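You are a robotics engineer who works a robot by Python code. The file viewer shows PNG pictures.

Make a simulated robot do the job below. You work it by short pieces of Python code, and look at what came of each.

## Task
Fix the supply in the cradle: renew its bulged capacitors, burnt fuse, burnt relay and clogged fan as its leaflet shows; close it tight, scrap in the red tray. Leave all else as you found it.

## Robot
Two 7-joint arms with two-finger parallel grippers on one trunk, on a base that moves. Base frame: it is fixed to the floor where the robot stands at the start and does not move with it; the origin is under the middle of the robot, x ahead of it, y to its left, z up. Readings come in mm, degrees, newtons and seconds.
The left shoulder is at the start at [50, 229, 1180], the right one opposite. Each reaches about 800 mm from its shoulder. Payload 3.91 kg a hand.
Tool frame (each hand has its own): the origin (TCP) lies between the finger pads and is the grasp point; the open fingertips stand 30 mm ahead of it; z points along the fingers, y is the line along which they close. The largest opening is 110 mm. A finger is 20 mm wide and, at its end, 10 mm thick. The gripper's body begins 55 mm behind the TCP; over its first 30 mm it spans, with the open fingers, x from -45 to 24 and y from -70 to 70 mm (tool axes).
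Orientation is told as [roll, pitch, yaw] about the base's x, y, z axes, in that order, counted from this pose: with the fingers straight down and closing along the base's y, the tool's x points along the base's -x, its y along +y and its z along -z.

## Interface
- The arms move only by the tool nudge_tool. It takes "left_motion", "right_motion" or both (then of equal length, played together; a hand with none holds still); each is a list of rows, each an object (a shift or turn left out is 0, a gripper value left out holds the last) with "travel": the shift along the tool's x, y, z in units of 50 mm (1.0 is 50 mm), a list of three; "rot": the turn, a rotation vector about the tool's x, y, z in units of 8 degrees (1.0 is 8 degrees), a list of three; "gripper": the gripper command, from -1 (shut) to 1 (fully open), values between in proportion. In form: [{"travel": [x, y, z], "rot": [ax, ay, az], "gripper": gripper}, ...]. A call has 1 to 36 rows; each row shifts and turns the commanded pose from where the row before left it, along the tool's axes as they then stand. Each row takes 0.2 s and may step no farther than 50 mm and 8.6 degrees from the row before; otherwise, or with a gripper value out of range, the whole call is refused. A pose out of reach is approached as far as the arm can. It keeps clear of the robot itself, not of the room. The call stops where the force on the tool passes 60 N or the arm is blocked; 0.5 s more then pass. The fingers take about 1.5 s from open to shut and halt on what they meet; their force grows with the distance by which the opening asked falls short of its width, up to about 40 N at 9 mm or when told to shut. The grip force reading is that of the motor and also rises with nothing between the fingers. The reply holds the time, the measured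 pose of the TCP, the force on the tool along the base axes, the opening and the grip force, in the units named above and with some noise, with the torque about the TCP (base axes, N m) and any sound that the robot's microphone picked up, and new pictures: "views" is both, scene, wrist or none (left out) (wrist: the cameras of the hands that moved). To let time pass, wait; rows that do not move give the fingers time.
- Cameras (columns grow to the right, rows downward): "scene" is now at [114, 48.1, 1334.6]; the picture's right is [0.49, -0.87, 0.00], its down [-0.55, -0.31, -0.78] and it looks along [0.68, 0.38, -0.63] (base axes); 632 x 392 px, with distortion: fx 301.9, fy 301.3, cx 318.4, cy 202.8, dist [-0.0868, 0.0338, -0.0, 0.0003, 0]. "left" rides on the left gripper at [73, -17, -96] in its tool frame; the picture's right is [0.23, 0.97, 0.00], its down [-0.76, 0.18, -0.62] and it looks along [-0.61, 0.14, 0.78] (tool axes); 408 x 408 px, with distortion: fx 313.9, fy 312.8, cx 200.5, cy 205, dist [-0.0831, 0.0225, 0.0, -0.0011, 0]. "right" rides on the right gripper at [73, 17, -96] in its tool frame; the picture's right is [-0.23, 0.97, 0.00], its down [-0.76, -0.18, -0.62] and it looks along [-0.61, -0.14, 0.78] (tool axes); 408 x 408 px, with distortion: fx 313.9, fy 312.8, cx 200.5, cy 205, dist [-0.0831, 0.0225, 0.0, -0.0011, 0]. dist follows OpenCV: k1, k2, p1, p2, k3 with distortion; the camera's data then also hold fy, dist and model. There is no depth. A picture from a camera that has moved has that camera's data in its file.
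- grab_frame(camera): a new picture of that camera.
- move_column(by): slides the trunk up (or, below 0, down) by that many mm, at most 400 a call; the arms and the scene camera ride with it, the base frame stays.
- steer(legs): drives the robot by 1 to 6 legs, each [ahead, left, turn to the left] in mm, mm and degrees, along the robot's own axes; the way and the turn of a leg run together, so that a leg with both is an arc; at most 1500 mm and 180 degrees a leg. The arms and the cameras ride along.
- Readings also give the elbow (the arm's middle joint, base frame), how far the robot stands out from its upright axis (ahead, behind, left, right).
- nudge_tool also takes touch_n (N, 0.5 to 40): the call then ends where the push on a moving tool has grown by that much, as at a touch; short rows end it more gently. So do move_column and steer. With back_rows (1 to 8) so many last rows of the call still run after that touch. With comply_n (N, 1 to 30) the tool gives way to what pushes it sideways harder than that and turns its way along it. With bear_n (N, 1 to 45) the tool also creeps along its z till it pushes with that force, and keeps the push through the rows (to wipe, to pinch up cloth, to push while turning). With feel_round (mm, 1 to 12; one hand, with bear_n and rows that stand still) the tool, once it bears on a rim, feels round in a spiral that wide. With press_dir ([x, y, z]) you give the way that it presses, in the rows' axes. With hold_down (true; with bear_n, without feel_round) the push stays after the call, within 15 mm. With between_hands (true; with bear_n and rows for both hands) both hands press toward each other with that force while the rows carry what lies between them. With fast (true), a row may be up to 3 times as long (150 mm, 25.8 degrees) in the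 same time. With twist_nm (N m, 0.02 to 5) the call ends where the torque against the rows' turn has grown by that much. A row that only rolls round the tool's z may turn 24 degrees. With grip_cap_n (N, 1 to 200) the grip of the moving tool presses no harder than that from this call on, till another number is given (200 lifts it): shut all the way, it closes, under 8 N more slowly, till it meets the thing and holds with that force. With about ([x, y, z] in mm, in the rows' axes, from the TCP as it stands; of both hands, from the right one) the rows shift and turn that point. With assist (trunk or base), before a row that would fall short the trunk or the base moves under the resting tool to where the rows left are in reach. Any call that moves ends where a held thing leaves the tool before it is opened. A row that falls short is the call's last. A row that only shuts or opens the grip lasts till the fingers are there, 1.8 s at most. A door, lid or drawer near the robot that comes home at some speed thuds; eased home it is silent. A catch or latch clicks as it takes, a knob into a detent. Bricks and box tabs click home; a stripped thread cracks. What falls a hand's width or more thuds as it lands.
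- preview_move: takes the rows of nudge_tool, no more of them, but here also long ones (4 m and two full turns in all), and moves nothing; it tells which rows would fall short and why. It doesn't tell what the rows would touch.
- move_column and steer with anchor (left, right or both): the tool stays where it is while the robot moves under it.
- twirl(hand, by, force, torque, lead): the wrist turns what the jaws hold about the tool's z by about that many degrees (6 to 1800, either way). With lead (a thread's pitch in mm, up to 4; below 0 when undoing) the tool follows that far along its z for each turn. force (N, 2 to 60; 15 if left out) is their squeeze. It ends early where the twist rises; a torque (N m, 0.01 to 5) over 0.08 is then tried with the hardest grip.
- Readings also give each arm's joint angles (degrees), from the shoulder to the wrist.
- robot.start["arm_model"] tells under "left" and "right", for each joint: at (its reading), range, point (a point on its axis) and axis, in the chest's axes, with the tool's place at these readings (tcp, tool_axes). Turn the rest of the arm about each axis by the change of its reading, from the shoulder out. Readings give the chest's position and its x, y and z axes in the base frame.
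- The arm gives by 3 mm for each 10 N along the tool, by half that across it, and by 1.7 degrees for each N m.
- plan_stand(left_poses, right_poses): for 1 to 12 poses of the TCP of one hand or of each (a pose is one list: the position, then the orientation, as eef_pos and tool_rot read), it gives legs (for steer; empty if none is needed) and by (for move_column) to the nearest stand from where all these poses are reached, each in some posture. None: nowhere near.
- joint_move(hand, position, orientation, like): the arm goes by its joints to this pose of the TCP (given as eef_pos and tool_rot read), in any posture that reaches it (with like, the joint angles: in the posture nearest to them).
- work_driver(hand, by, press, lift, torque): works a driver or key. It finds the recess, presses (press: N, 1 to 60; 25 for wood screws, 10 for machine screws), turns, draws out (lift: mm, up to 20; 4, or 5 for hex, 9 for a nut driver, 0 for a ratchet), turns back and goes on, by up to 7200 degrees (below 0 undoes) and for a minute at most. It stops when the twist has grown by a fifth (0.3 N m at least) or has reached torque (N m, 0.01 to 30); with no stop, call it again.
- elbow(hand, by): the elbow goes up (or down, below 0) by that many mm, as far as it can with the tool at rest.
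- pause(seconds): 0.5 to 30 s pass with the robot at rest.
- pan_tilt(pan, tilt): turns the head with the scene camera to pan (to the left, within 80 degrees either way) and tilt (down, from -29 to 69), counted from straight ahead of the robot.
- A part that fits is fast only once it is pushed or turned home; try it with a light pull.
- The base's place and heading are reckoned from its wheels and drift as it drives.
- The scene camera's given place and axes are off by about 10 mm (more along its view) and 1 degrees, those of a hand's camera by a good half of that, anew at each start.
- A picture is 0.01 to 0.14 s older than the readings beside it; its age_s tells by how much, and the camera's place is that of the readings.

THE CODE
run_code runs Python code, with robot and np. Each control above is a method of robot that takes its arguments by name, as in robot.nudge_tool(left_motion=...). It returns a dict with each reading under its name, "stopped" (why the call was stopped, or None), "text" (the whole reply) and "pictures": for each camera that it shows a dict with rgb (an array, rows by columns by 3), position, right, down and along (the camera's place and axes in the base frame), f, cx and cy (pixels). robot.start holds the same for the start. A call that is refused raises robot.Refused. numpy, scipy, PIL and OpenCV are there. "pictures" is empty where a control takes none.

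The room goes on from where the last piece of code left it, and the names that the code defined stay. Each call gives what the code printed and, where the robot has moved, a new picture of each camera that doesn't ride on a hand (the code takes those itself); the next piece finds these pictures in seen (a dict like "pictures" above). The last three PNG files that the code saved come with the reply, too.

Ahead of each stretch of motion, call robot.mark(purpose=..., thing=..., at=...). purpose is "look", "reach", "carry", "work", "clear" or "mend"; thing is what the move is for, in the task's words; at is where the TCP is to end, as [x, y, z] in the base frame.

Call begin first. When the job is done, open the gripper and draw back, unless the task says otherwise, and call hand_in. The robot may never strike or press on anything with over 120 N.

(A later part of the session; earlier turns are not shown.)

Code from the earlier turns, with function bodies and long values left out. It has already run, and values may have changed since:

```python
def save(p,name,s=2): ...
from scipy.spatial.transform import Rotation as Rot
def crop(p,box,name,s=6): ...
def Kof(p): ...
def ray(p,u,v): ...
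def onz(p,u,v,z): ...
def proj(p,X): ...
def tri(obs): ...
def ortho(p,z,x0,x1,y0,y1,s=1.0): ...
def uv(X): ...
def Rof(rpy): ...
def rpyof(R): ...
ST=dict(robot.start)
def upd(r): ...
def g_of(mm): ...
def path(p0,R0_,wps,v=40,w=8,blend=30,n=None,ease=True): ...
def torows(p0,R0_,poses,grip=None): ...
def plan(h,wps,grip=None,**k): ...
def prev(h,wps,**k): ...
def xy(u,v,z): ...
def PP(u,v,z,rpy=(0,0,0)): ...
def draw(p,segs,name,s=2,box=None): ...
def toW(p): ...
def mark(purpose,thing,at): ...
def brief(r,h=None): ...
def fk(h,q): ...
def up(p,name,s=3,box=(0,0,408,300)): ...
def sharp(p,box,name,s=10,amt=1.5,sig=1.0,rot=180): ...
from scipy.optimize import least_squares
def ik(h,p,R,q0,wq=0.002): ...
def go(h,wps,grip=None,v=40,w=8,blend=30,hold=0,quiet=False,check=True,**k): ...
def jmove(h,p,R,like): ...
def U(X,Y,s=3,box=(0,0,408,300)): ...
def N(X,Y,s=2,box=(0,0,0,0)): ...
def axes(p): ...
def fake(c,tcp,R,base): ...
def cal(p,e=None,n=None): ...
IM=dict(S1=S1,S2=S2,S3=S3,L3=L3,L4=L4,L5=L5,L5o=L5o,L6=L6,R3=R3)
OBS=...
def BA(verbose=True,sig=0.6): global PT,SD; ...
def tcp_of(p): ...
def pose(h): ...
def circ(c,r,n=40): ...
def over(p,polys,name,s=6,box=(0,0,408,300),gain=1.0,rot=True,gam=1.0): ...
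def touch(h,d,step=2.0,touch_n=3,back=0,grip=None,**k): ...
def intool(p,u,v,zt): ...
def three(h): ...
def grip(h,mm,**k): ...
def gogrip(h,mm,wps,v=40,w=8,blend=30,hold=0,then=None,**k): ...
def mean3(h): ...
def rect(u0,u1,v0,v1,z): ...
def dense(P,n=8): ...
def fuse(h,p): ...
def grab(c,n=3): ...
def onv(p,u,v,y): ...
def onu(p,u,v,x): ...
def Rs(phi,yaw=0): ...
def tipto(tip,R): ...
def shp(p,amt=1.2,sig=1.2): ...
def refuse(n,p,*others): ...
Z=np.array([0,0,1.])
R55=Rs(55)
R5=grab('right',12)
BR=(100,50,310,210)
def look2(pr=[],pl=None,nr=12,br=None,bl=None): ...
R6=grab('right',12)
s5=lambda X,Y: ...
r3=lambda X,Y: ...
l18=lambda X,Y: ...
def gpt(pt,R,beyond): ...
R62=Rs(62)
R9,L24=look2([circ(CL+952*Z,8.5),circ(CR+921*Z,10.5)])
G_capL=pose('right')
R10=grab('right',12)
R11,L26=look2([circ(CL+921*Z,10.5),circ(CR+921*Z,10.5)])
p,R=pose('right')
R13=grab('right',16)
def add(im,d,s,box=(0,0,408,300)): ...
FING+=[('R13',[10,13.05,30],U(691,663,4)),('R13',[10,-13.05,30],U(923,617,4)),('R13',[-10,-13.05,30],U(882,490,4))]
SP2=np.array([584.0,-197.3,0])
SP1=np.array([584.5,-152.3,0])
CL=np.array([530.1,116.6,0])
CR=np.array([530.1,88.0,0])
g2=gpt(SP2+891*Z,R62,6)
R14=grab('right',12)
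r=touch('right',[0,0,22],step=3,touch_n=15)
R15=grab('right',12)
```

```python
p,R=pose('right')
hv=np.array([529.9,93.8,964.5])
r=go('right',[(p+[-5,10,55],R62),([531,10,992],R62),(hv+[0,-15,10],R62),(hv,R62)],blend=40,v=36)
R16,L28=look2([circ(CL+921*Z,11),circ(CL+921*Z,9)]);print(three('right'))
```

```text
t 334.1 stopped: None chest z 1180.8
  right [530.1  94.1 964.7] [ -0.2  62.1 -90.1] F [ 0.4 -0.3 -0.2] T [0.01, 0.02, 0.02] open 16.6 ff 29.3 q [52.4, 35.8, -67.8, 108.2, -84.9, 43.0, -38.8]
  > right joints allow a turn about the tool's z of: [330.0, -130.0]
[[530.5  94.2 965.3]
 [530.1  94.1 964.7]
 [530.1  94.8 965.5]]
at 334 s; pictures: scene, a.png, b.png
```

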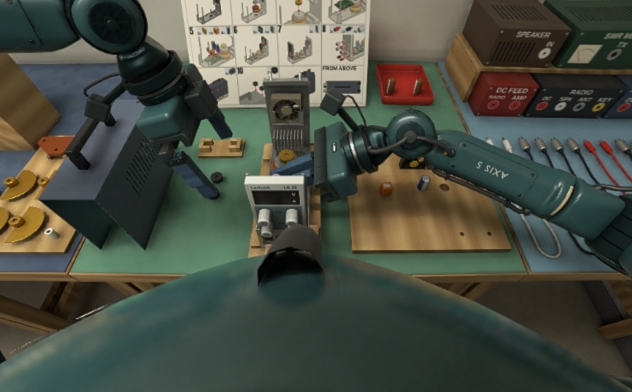

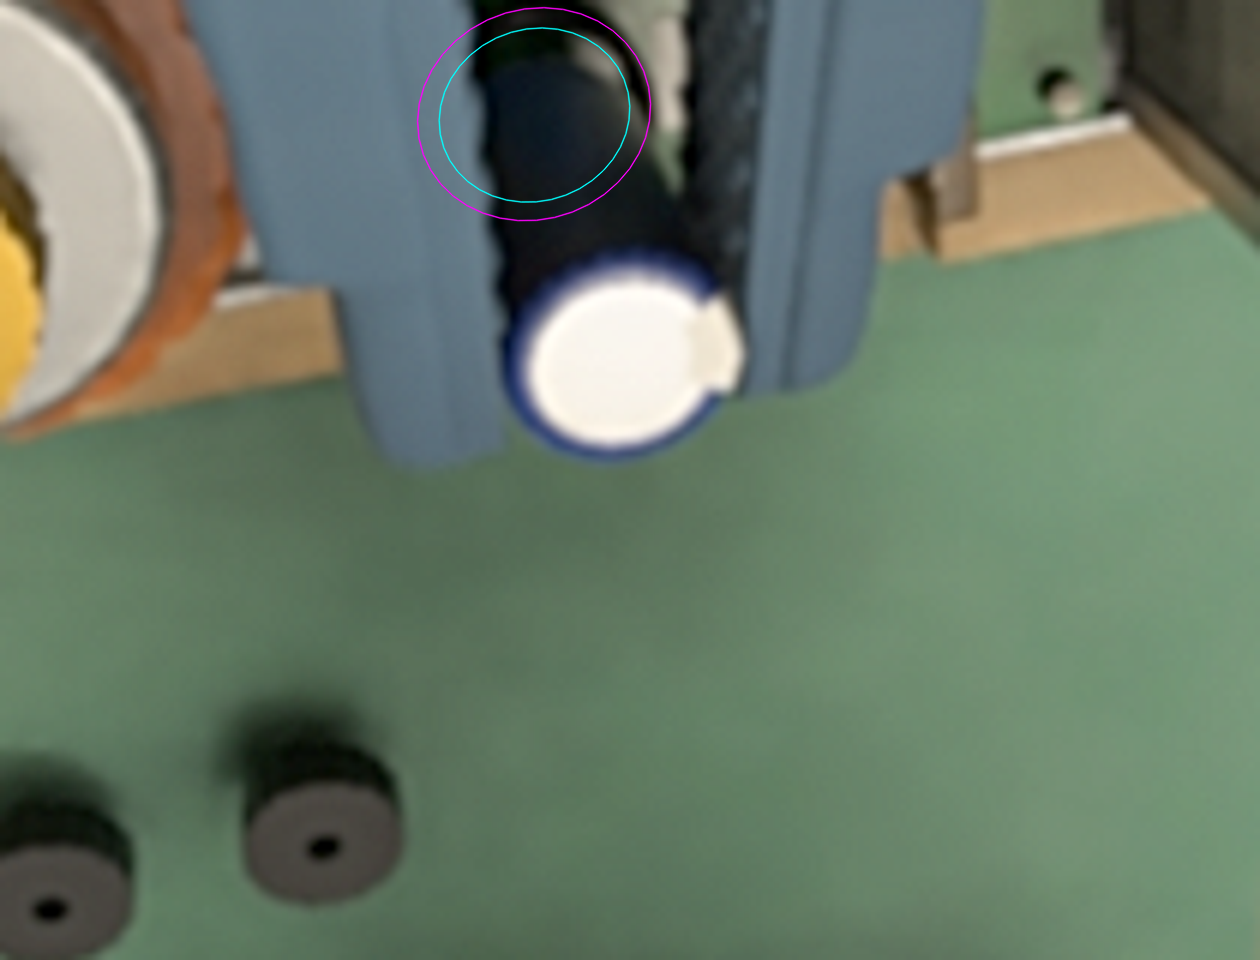

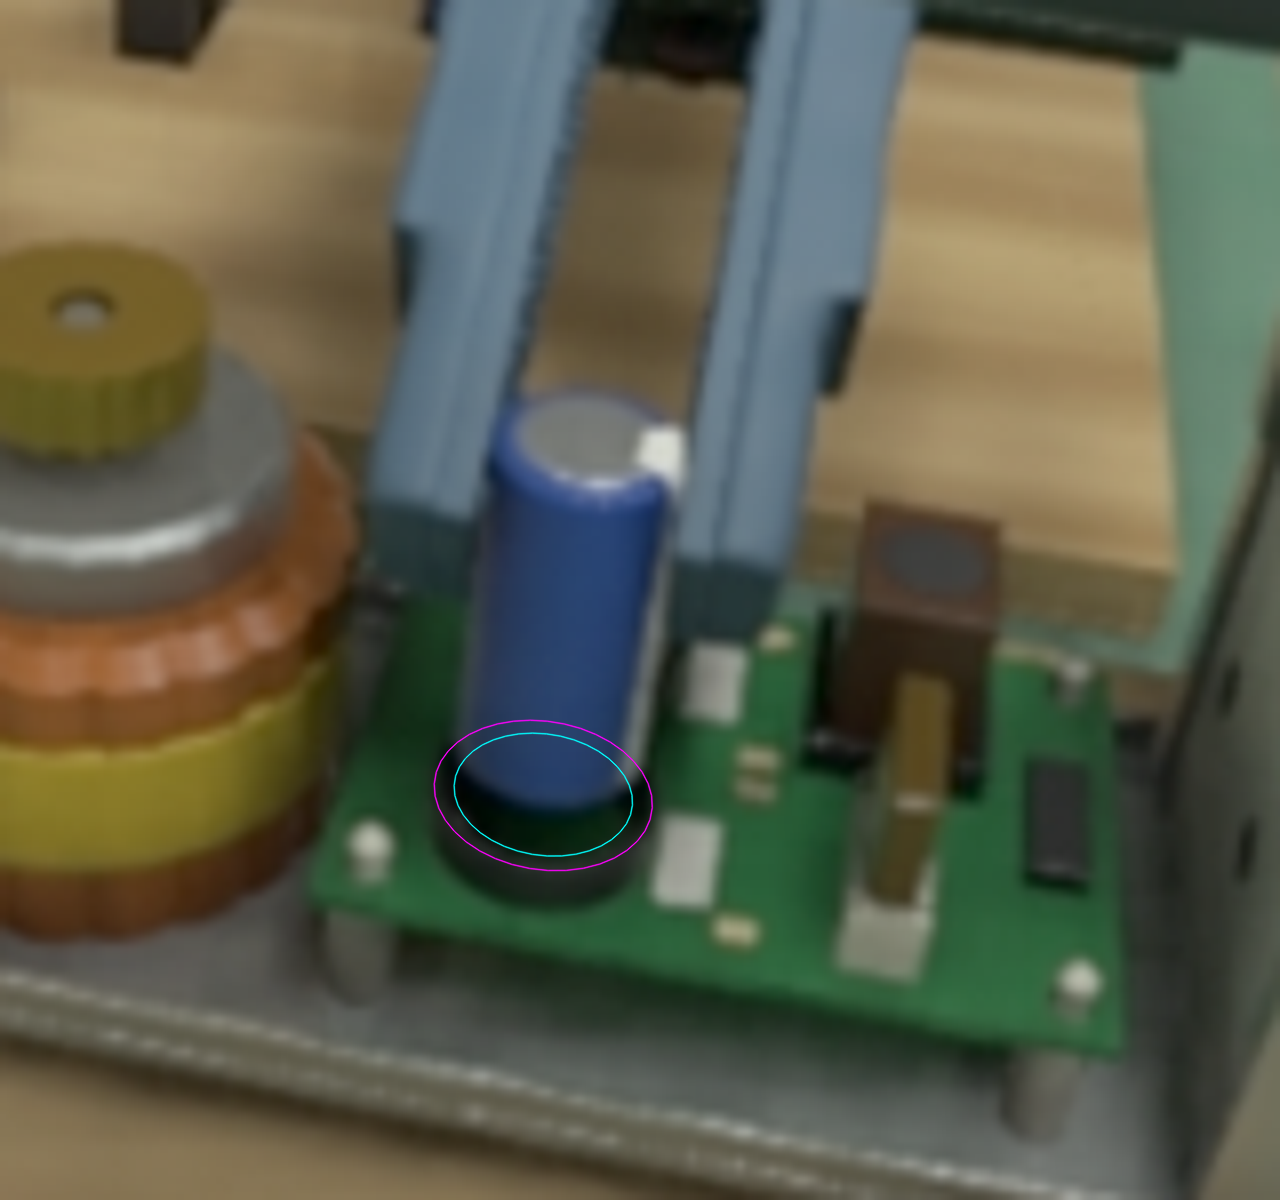

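```python
mark('work','new capacitor: press into the left socket',G_capL[0])
r=touch('right',[-0.3,-0.4,-14],step=1.0,touch_n=8)
R17,L29=look2([circ(CL+921*Z,11),circ(CL+952.7*Z,8.5)]);print(three('right'))
```

```text
t 337.2 stopped: None chest z 1180.9
  right [529.9  94.  954.2] [ -0.1  62.2 -90. ] F [1.1 2.9 4.2] T [-0.01, -0.02, -0.03] open 16.6 ff 29.4 q [51.0, 35.6, -68.0, 107.3, -84.8, 42.3, -40.8]
  > right joints allow a turn about the tool's z of: [330.0, -130.0]
  > heard: snap
[[529.9  94.  953.9]
 [529.9  94.  954.2]
 [529.8  95.2 954.5]]
at 337 s; pictures: scene, a.png, b.png
```

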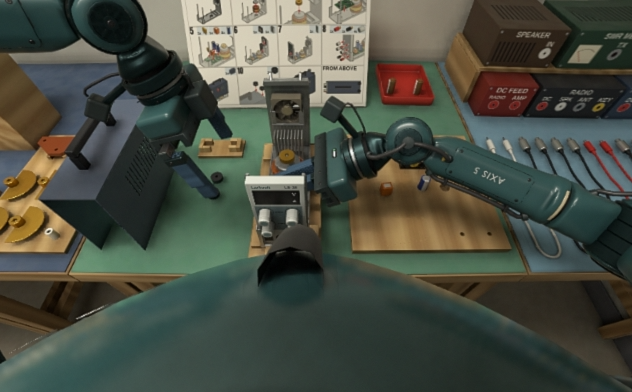

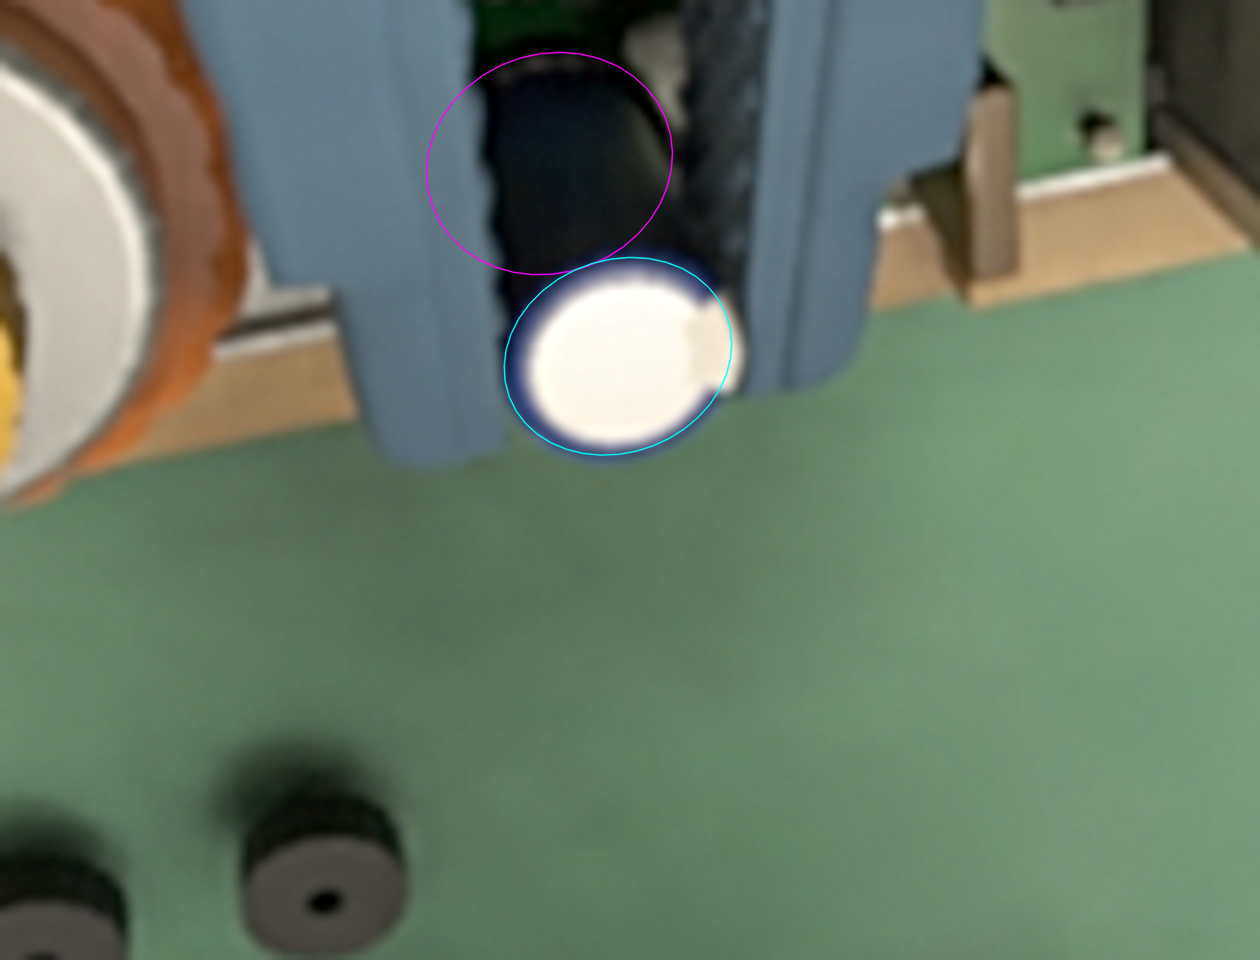

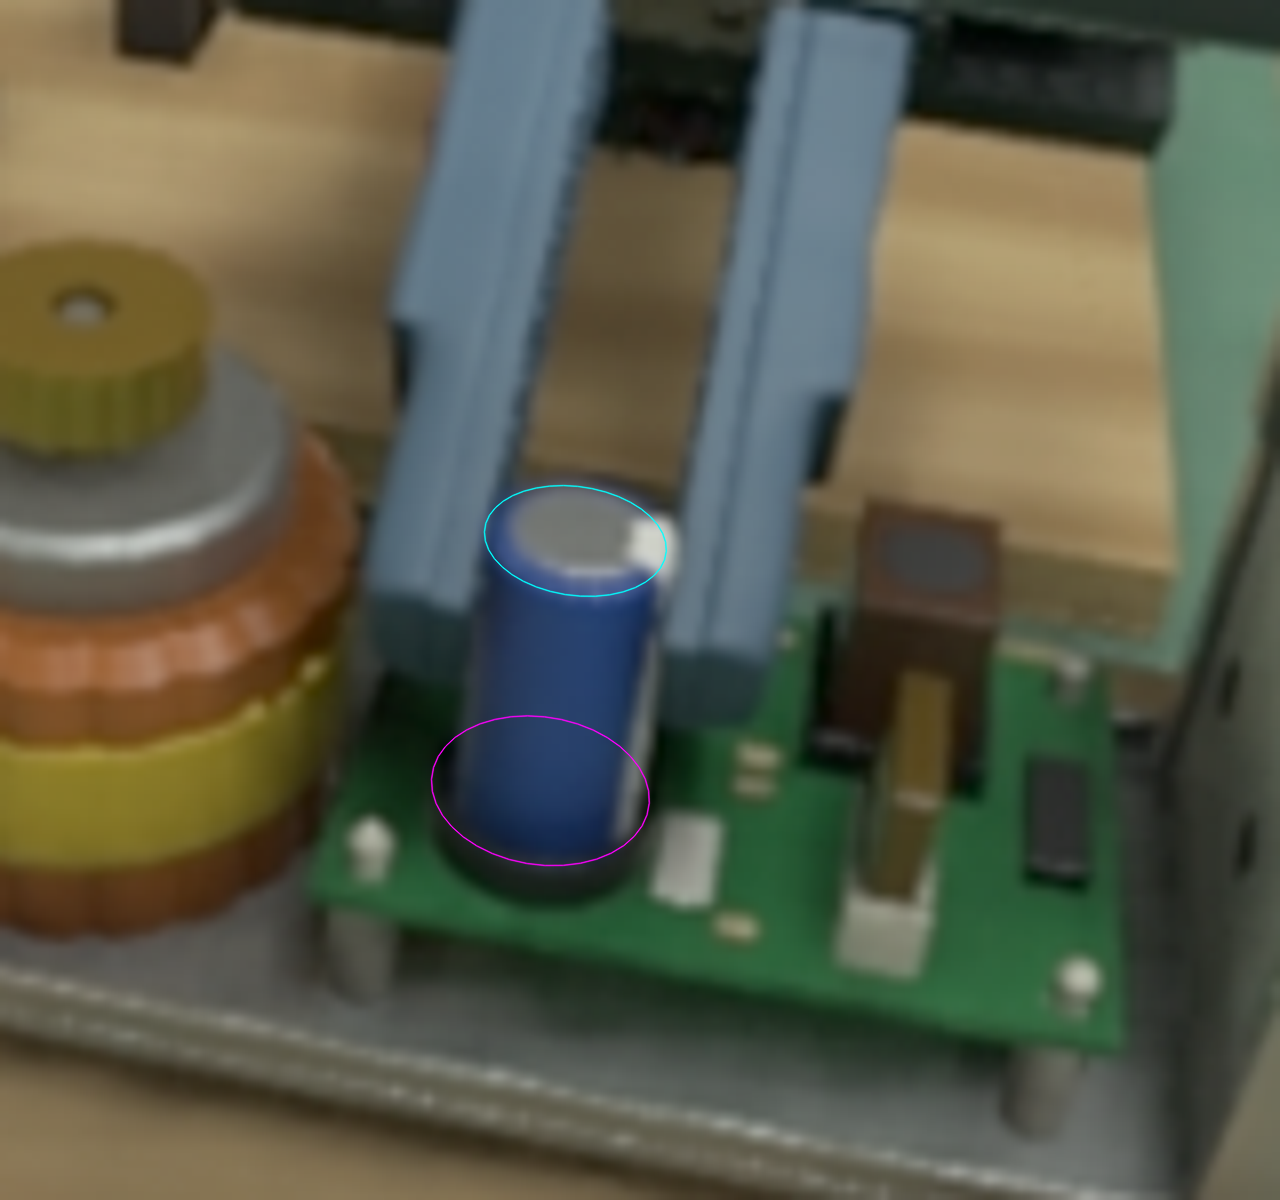

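```python
def rel(h,up,mm):
    p,R=pose(h)
    rows=[dict(travel=[float(x) for x in R.T@np.array(up,float)/50]),dict(gripper=g_of(mm))]
    r=upd(robot.nudge_tool(**{h+'_motion':rows}));brief(r,h);return r
mark('clear','new capacitor in the left socket',G_capL[0]+[0,-40,25])
rel('right',[0,0.7,2],23)
p,R=pose('right')
g1=gpt(SP1+891*Z,R55,7)
mark('reach','second new capacitor',g1)
r=go('right',[(p+[0,-30,22],R62),([535,-10,1000],R62),(g1+[0,-25,70],R55),(g1+[0,-20,22],R55)],blend=30,v=36)
R18,L30=look2([circ(SP1+900.5*Z,8.5)],[circ(CL+952.7*Z,8.5)]);print(three('right'))
```

```text
t 337.9 stopped: None chest z 1180.8
  right [530.   92.3 953.8] [ -0.2  62.3 -90. ] F [-1.2  0.1 -0.1] T [0.02, 0.02, -0.02] open 22.6 ff 0.1 q [50.9, 35.7, -67.9, 107.3, -84.7, 42.3, -41.0]
  > right joints allow a turn about the tool's z of: [330.0, -130.0]
t 340.6 stopped: None chest z 1180.1
  right [ 584.4 -190.3  926.9] [  0.1  55.  -90.2] F [ 0.3 -0.2 -0.1] T [0.02, 0.02, 0.02] open 22.6 ff 0.0 q [43.8, 60.8, -52.3, 87.7, -56.0, 69.9, -82.0]
  > right joints allow a turn about the tool's z of: [270.0, -90.0]
[[ 584.6 -188.7  928.8]
 [ 584.4 -190.3  926.9]
 [ 584.9 -190.6  926.6]]
at 341 s; pictures: scene, a.png, b.png
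```

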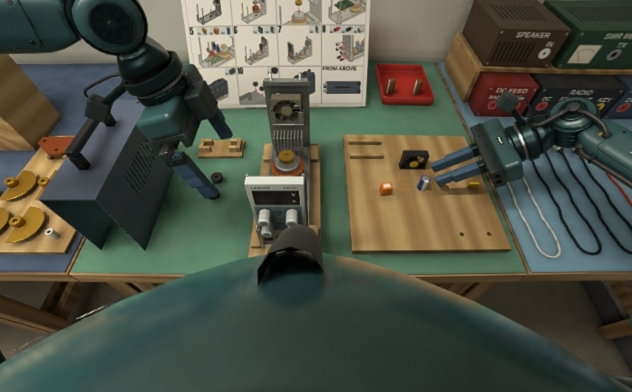

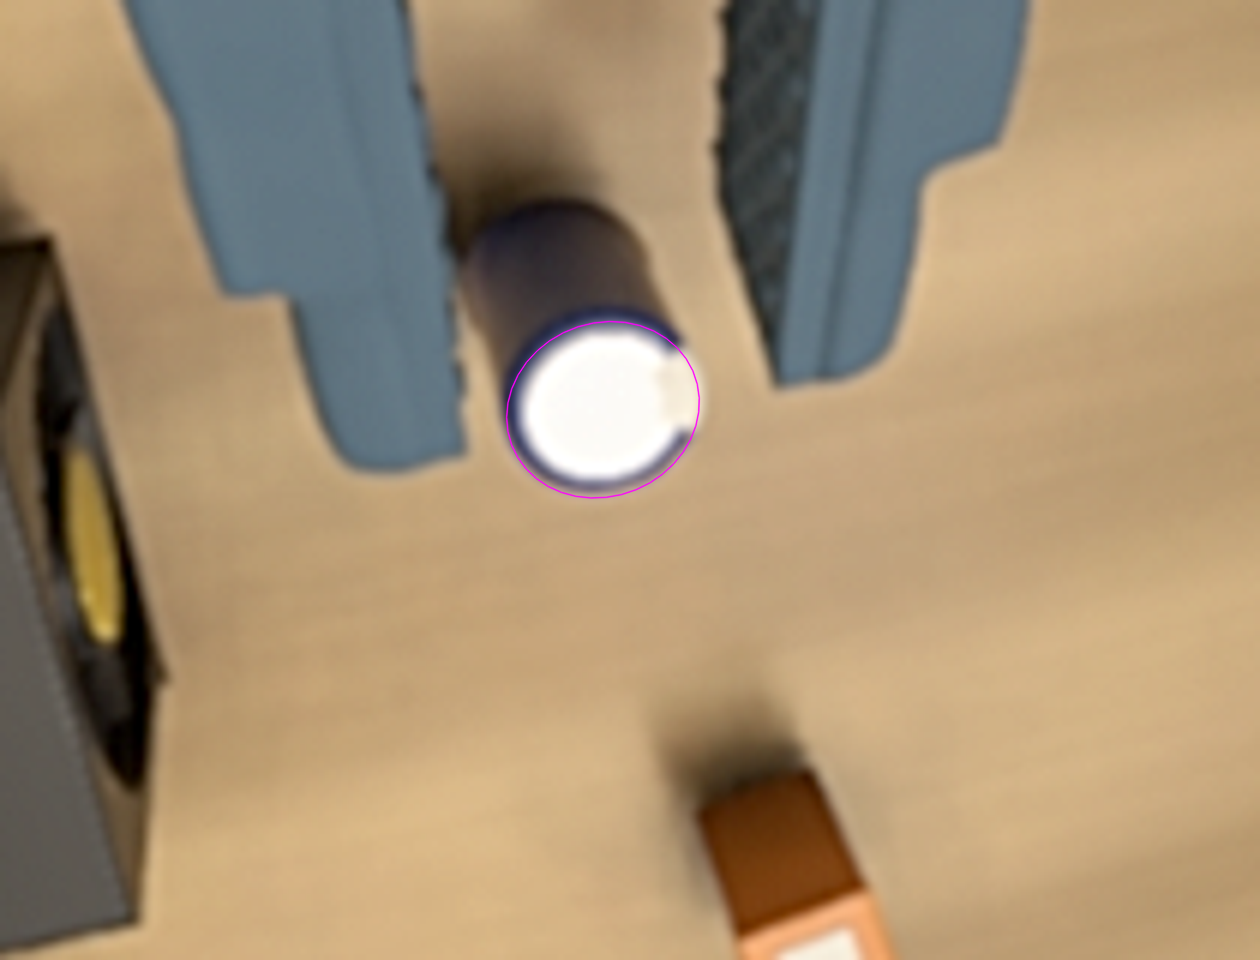

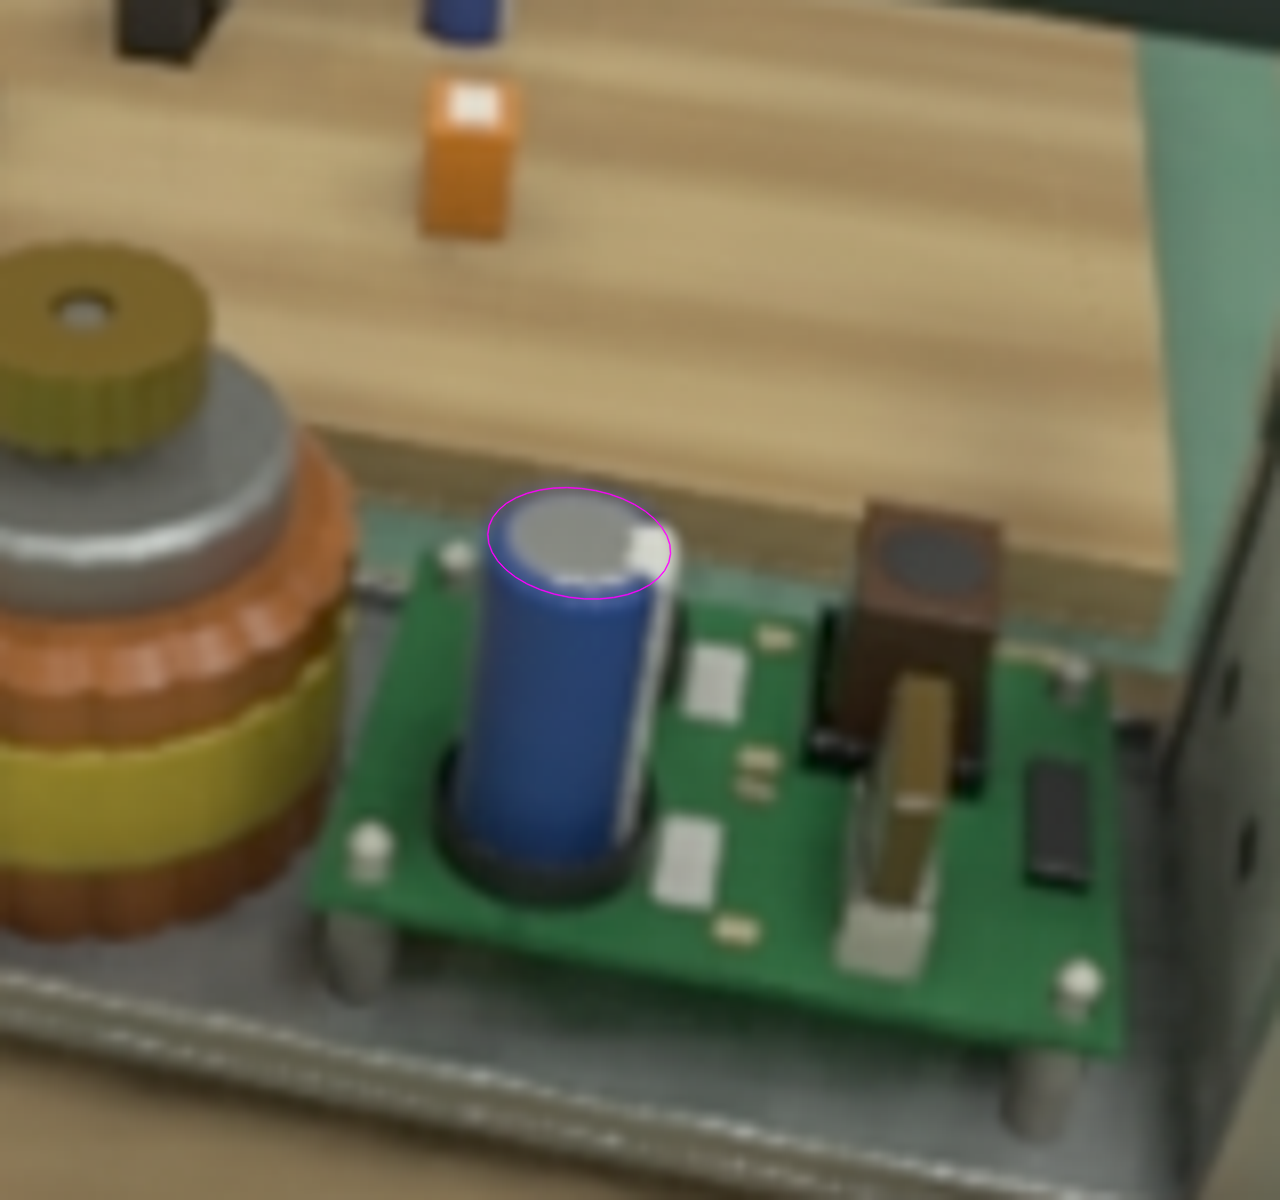

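```python
r=go('right',[(g1+[0,-0.3,0],R55)],v=6,touch_n=5)
assert r['stopped'] is None
r=grip('right',0,grip_cap_n=35);brief(r,'right')
assert 15<ST['right_opening']<18
R19=grab('right',8);over(shp(R19),[circ(SP1+900.6*Z,8.5)],'c.png',6,BR,gam=0.8)
tR=gpt(CR+943.2*Z,R55,7)
mark('carry','second new capacitor to the right socket',tR)
r=touch('right',[0,0,16],step=4,touch_n=15)
p,R=pose('right');hv=tR+[0,0.3,9]
r=go('right',[(p+[-3,5,50],R55),([531,0,995],R55),(hv+[0,-15,10],R55),(hv,R55)],blend=40,v=36)
R20,L31=look2([circ(CR+921*Z,11),circ(CR+921*Z,9),circ(CL+952.7*Z,8.5)]);print(three('right'),tR)
```

```text
t 342.3 stopped: None chest z 1180.1
  right [ 584.1 -171.7  903.2] [ -0.1  54.9 -89.8] F [ 0.1 -0.   0.1] T [0.02, -0.02, -0.02] open 22.6 ff 0.2 q [42.5, 57.9, -53.6, 87.0, -58.0, 67.7, -82.7]
  > right joints allow a turn about the tool's z of: [270.0, -90.0]
t 343.3 stopped: None chest z 1180.1
  right [ 584.1 -171.7  903.2] [ -0.1  54.9 -89.8] F [0.6 0.1 0.7] T [-0.0, -0.01, -0.03] open 16.6 ff 29.0 q [42.5, 57.9, -53.6, 87.0, -58.0, 67.7, -82.7]
  > left_mean force: [0.01, -0.15, 0.27]
  > right_mean force: [-0.06, -0.13, 0.19]
  > right joints allow a turn about the tool's z of: [270.0, -90.0]
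t 344.6 stopped: None chest z 1180.1
  right [ 584.9 -172.9  920.7] [  0.   54.9 -89.7] F [-0.3  0.2 -0.1] T [-0.02, 0.06, -0.02] open 16.6 ff 29.1 q [43.8, 58.9, -53.0, 88.6, -57.7, 68.5, -80.6]
  > right joints allow a turn about the tool's z of: [290.0, -90.0]
t 347.2 stopped: None chest z 1179.1
  right [529.1  70.9 964.1] [ -0.2  54.9 -90.3] F [ 0.6  0.  -1. ] T [-0.02, 0.01, 0.0] open 16.6 ff 29.4 q [55.8, 38.3, -68.6, 110.6, -88.4, 48.6, -32.9]
  > right joints allow a turn about the tool's z of: [310.0, -130.0]
[[529.8  70.8 964.2]
 [529.1  70.9 964.1]
 [527.9  71.4 964.4]] [530.1  69.2 956.4]
at 347 s; pictures: scene, c.png, a.png, b.png
```

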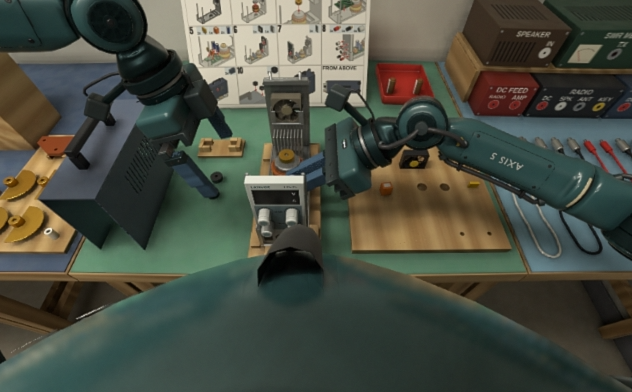

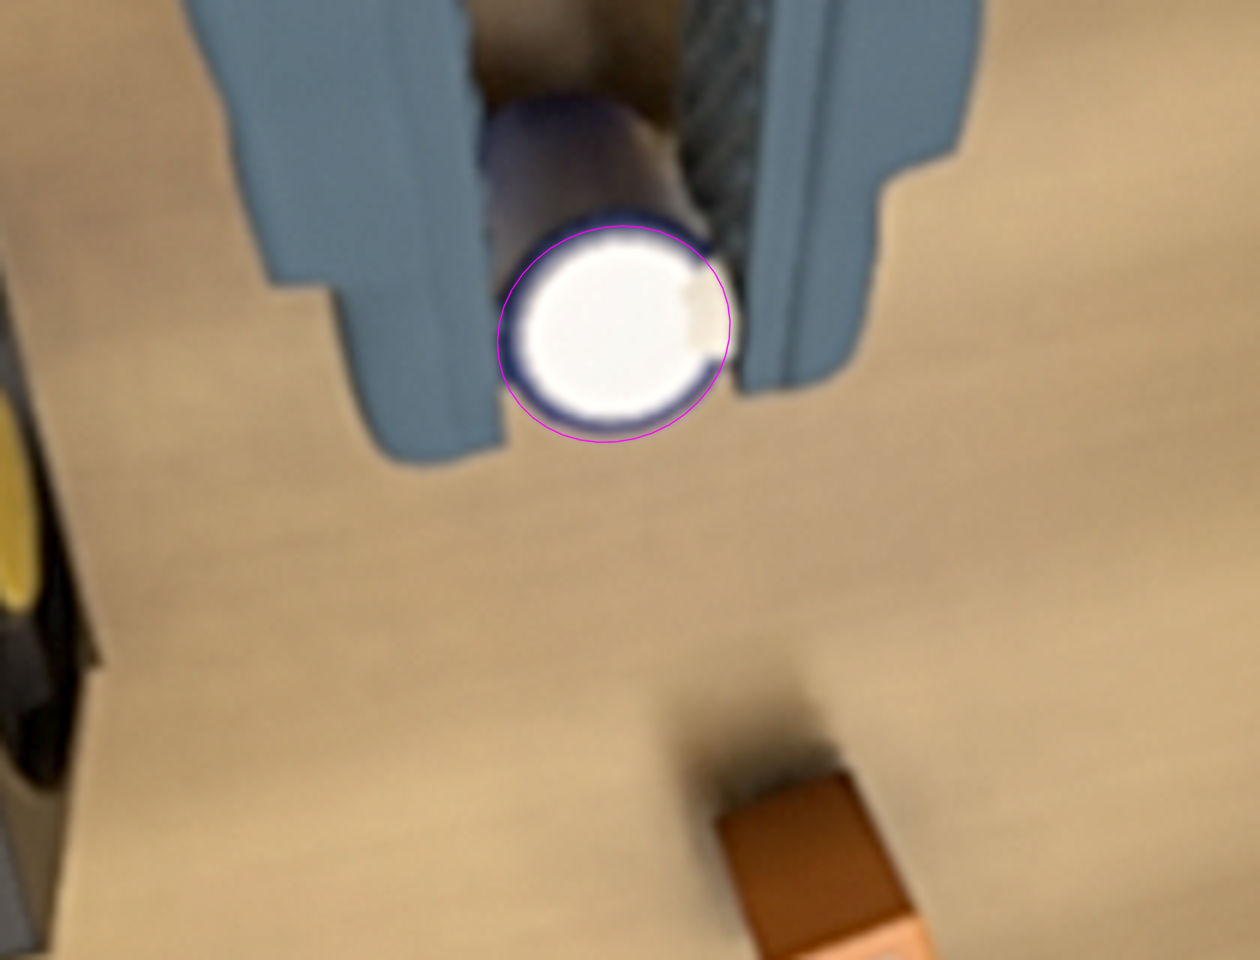

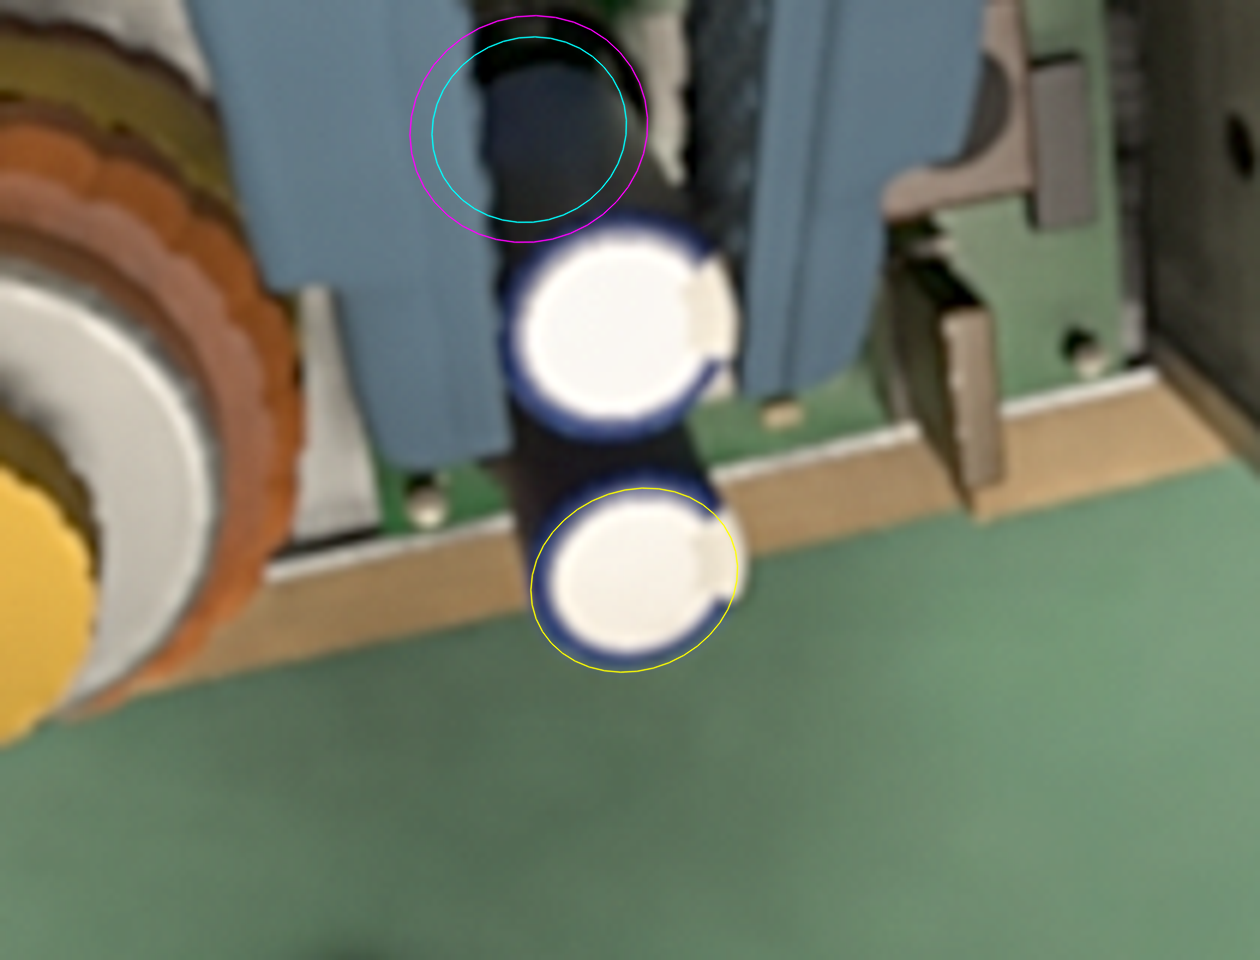

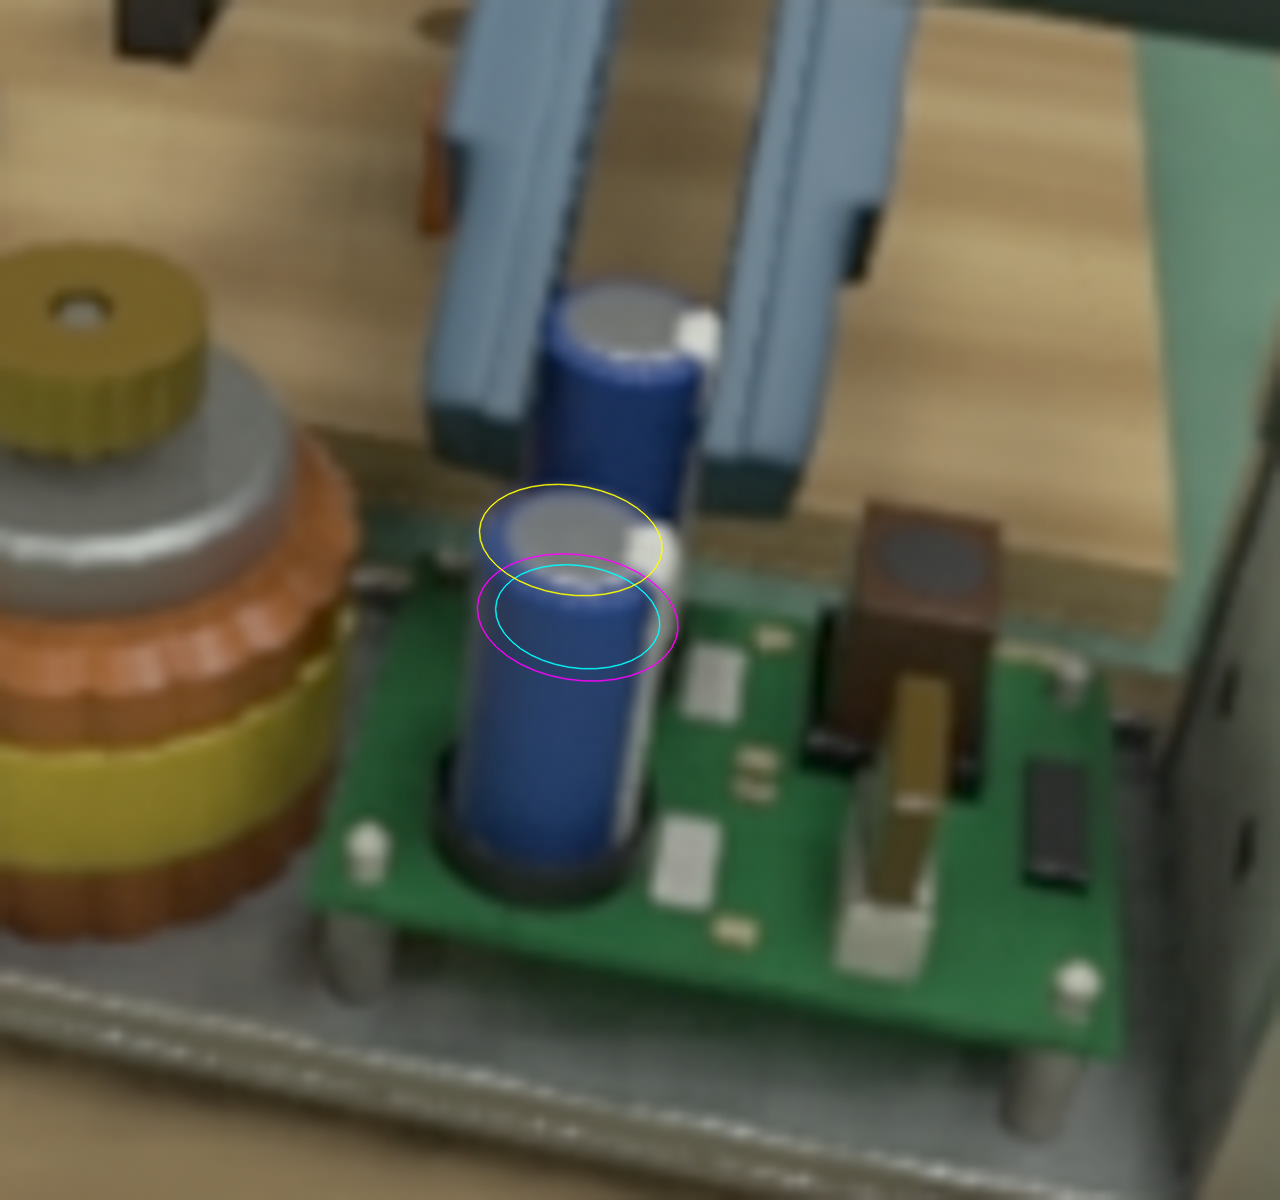

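```python
def loc(p,d,s=6,box=BR,extra={}):
    X=np.array([extra[k] if k in extra else PT[k] for k in d]);o=np.array([U(*x,s,box) for x in d.values()])
    def mk(x): return fake(p['cam'],p['tcp']+x[:3],Rot.from_rotvec(np.radians(x[3:])).as_matrix()@p['R'],p)
    f=lambda x:np.r_[((proj(cal(mk(x)),X)-o)/0.4).ravel(),x[:3]/1.0,x[3:]/0.12]
    x=least_squares(f,np.zeros(6)).x;q=mk(x);print('loc',q['tcp'],np.round(x,2).tolist(),np.round(proj(cal(q),X)-o,1).tolist());return q
q=loc(R20,dict(pinRL=(428,508),pinFL=(1089,357),r4=(781,412),cl=(634,570)),extra=dict(cl=CL+953*Z))
held=onz(cal(q),*U(614,324,6,BR),q['tcp'][2]-2.9);print('held',held,'socket',CR)
q0=loc(R6,dict(pinRL=(447,583),pinFL=(1139,428),r4=(817,488),capL=(678,690)));print('old',onz(cal(q0),*U(628,352,6,BR),954.9))
```

```text
loc [529.4  71.6 965. ] [0.24, 0.66, 0.88, 0.01, -0.01, -0.08] [[0.4, 0.5], [-0.2, -0.2], [0.3, -0.4], [-0.4, -0.0]]
held [529.8  90.2 962.1] socket [530.1  88.    0. ]
loc [530.1  68.4 954.3] [-0.52, 0.11, 0.23, 0.06, -0.01, -0.03] [[0.2, -0.3], [-0.3, -0.3], [0.3, -0.1], [-0.2, 0.5]]
old [530.2  87.8 954.9]
at 347 s; pictures: none, as the robot has not moved
```

```python
def insert(h,corr,depth,step=1.0,touch_n=8,first=1.0,**k):
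    p,R=pose(h);n=int(np.ceil((depth-first)/step))
    c=np.array([corr[0],corr[1],-first])
    rows=[dict(travel=[float(x) for x in R.T@c/2/50])]*2+[dict(travel=[float(x) for x in R.T@np.array([0,0,-(depth-first)/n])/50])]*n
    r=upd(robot.nudge_tool(**{h+'_motion':rows},touch_n=touch_n,**k));brief(r,h);return r
mark('work','second new capacitor: press into the right socket',tR)
r=insert('right',[0.3,-2.1],12.5)
R21,L32=look2([circ(CR+952.7*Z,8.5),circ(CL+952.7*Z,8.5)]);print(three('right'))
```

```text
t 350.7 stopped: stopped in row 14 (right hand): the force on the tool changed by as much as was asked; the commanded pose now lies on the row's line, as far along as the tool got chest z 1179.1
  right [529.7  68.5 956.4] [  0.   55.  -90.1] F [0.2 0.3 0.8] T [-0.04, 0.01, 0.02] open 16.6 ff 29.0 q [54.7, 38.7, -68.6, 110.1, -88.2, 48.1, -34.6]
  > right joints allow a turn about the tool's z of: [210.0, -130.0]
  > heard: snap
  > stopped in row 14 (right hand): the force on the tool changed by as much as was asked; the commanded pose now lies on the row's line, as far along as the tool got
[[530.4  69.6 956.9]
 [529.7  68.5 956.4]
 [528.8  68.1 956.4]]
at 351 s; pictures: scene, a.png, b.png
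```

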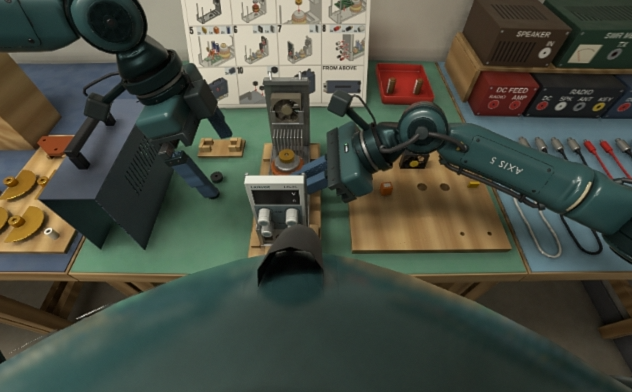

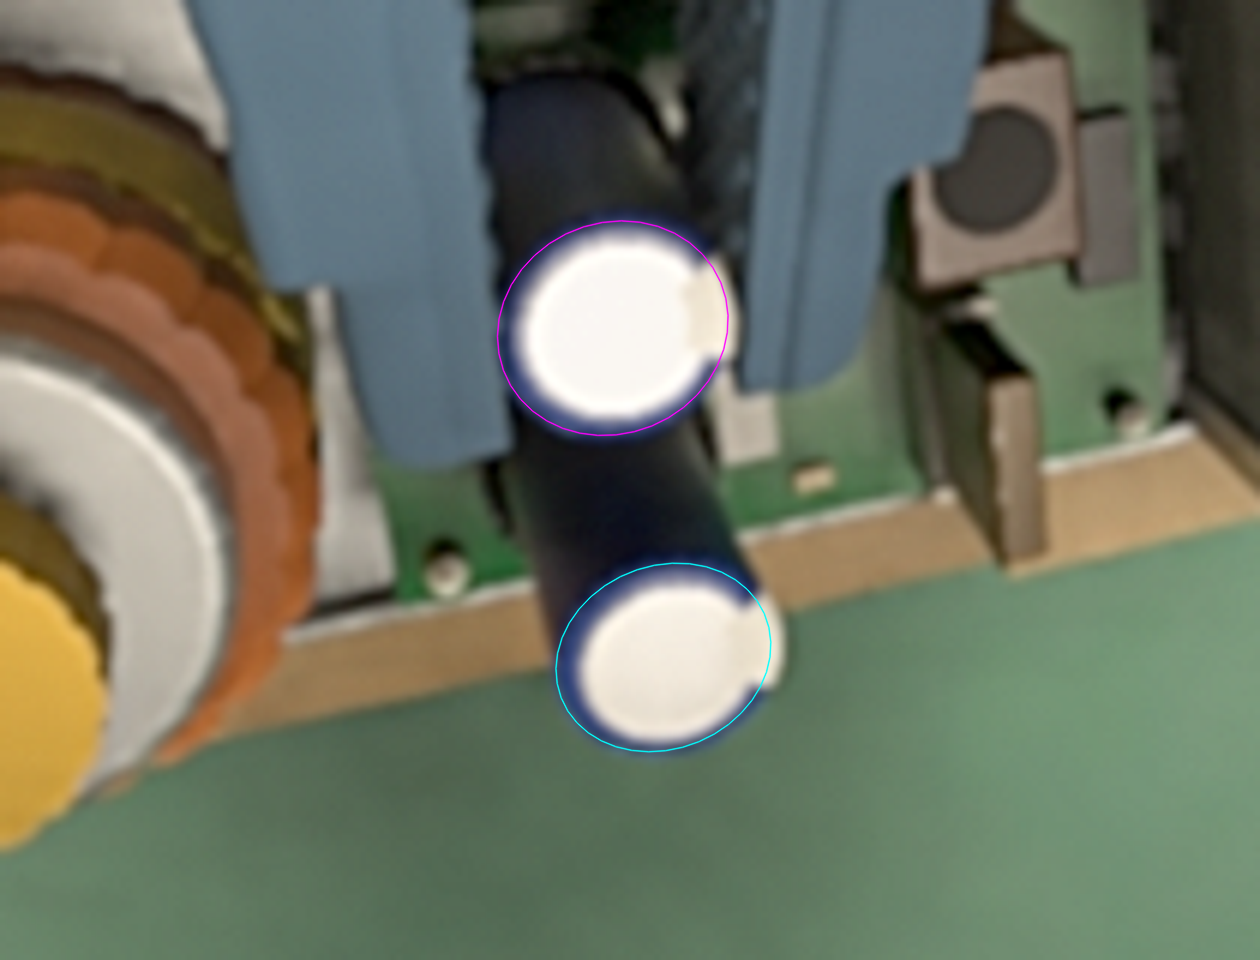

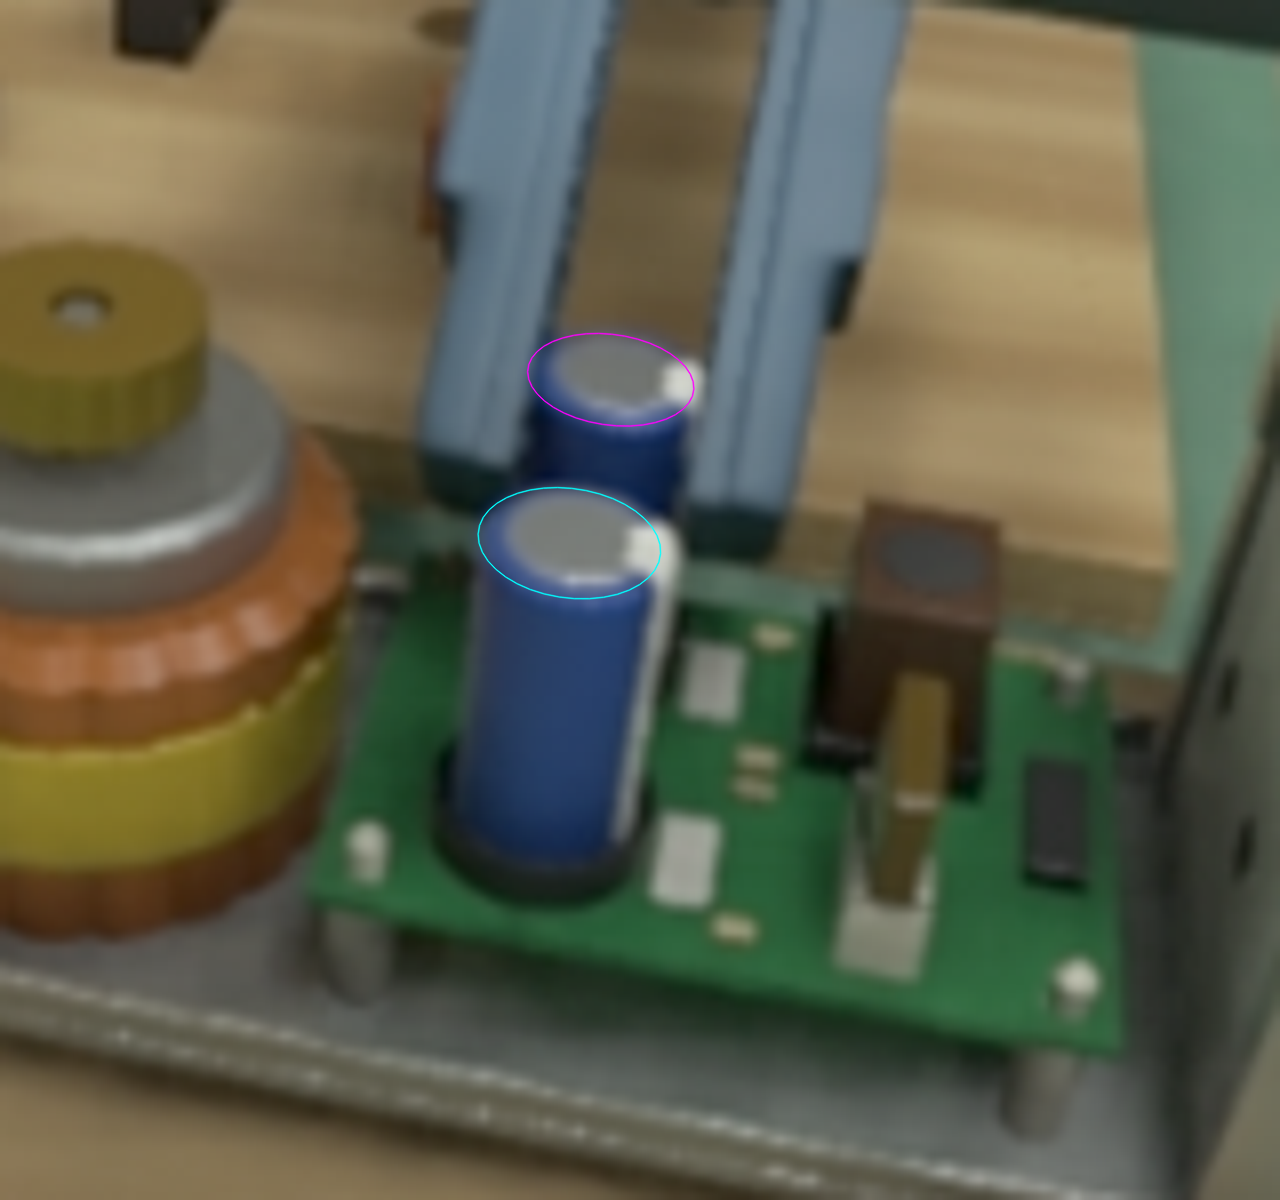

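```python
R50=Rs(50)
RL=np.array([495.4,88.1,0]);FU=np.array([495.7,116.7,0])
mark('clear','new capacitor in the right socket',tR+[0,-22,18])
grip('right',22)
p,R=pose('right')
gRel=gpt(RL+935*Z,R50,7)
mark('reach','burnt relay',gRel)
r=go('right',[(p+[0,-25,19],R55),(gRel+[0,-22,20],R50)],blend=8,v=14)
rel_top=dense(rect(RL[0]-7.5,RL[0]+7.5,RL[1]-9.5,RL[1]+9.5,937.4))
R22,L33=look2([rel_top,circ(CR+952.7*Z,8.5),[PT['pinFL']],[PT['r4']]]);print(three('right'))
```

```text
t 352.7 stopped: None chest z 1179.1
  right [495.8  48.8 970.2] [  0.2  49.8 -89.8] F [ 0.8 -0.2 -0.3] T [-0.01, -0.01, 0.01] open 21.5 ff 0.1 q [57.2, 43.4, -69.4, 119.5, -92.6, 52.0, -25.4]
  > right joints allow a turn about the tool's z of: [200.0, -140.0]
[[496.1  49.3 970.4]
 [495.8  48.8 970.2]
 [495.1  49.1 970.6]]
at 353 s; pictures: scene, a.png, b.png
```

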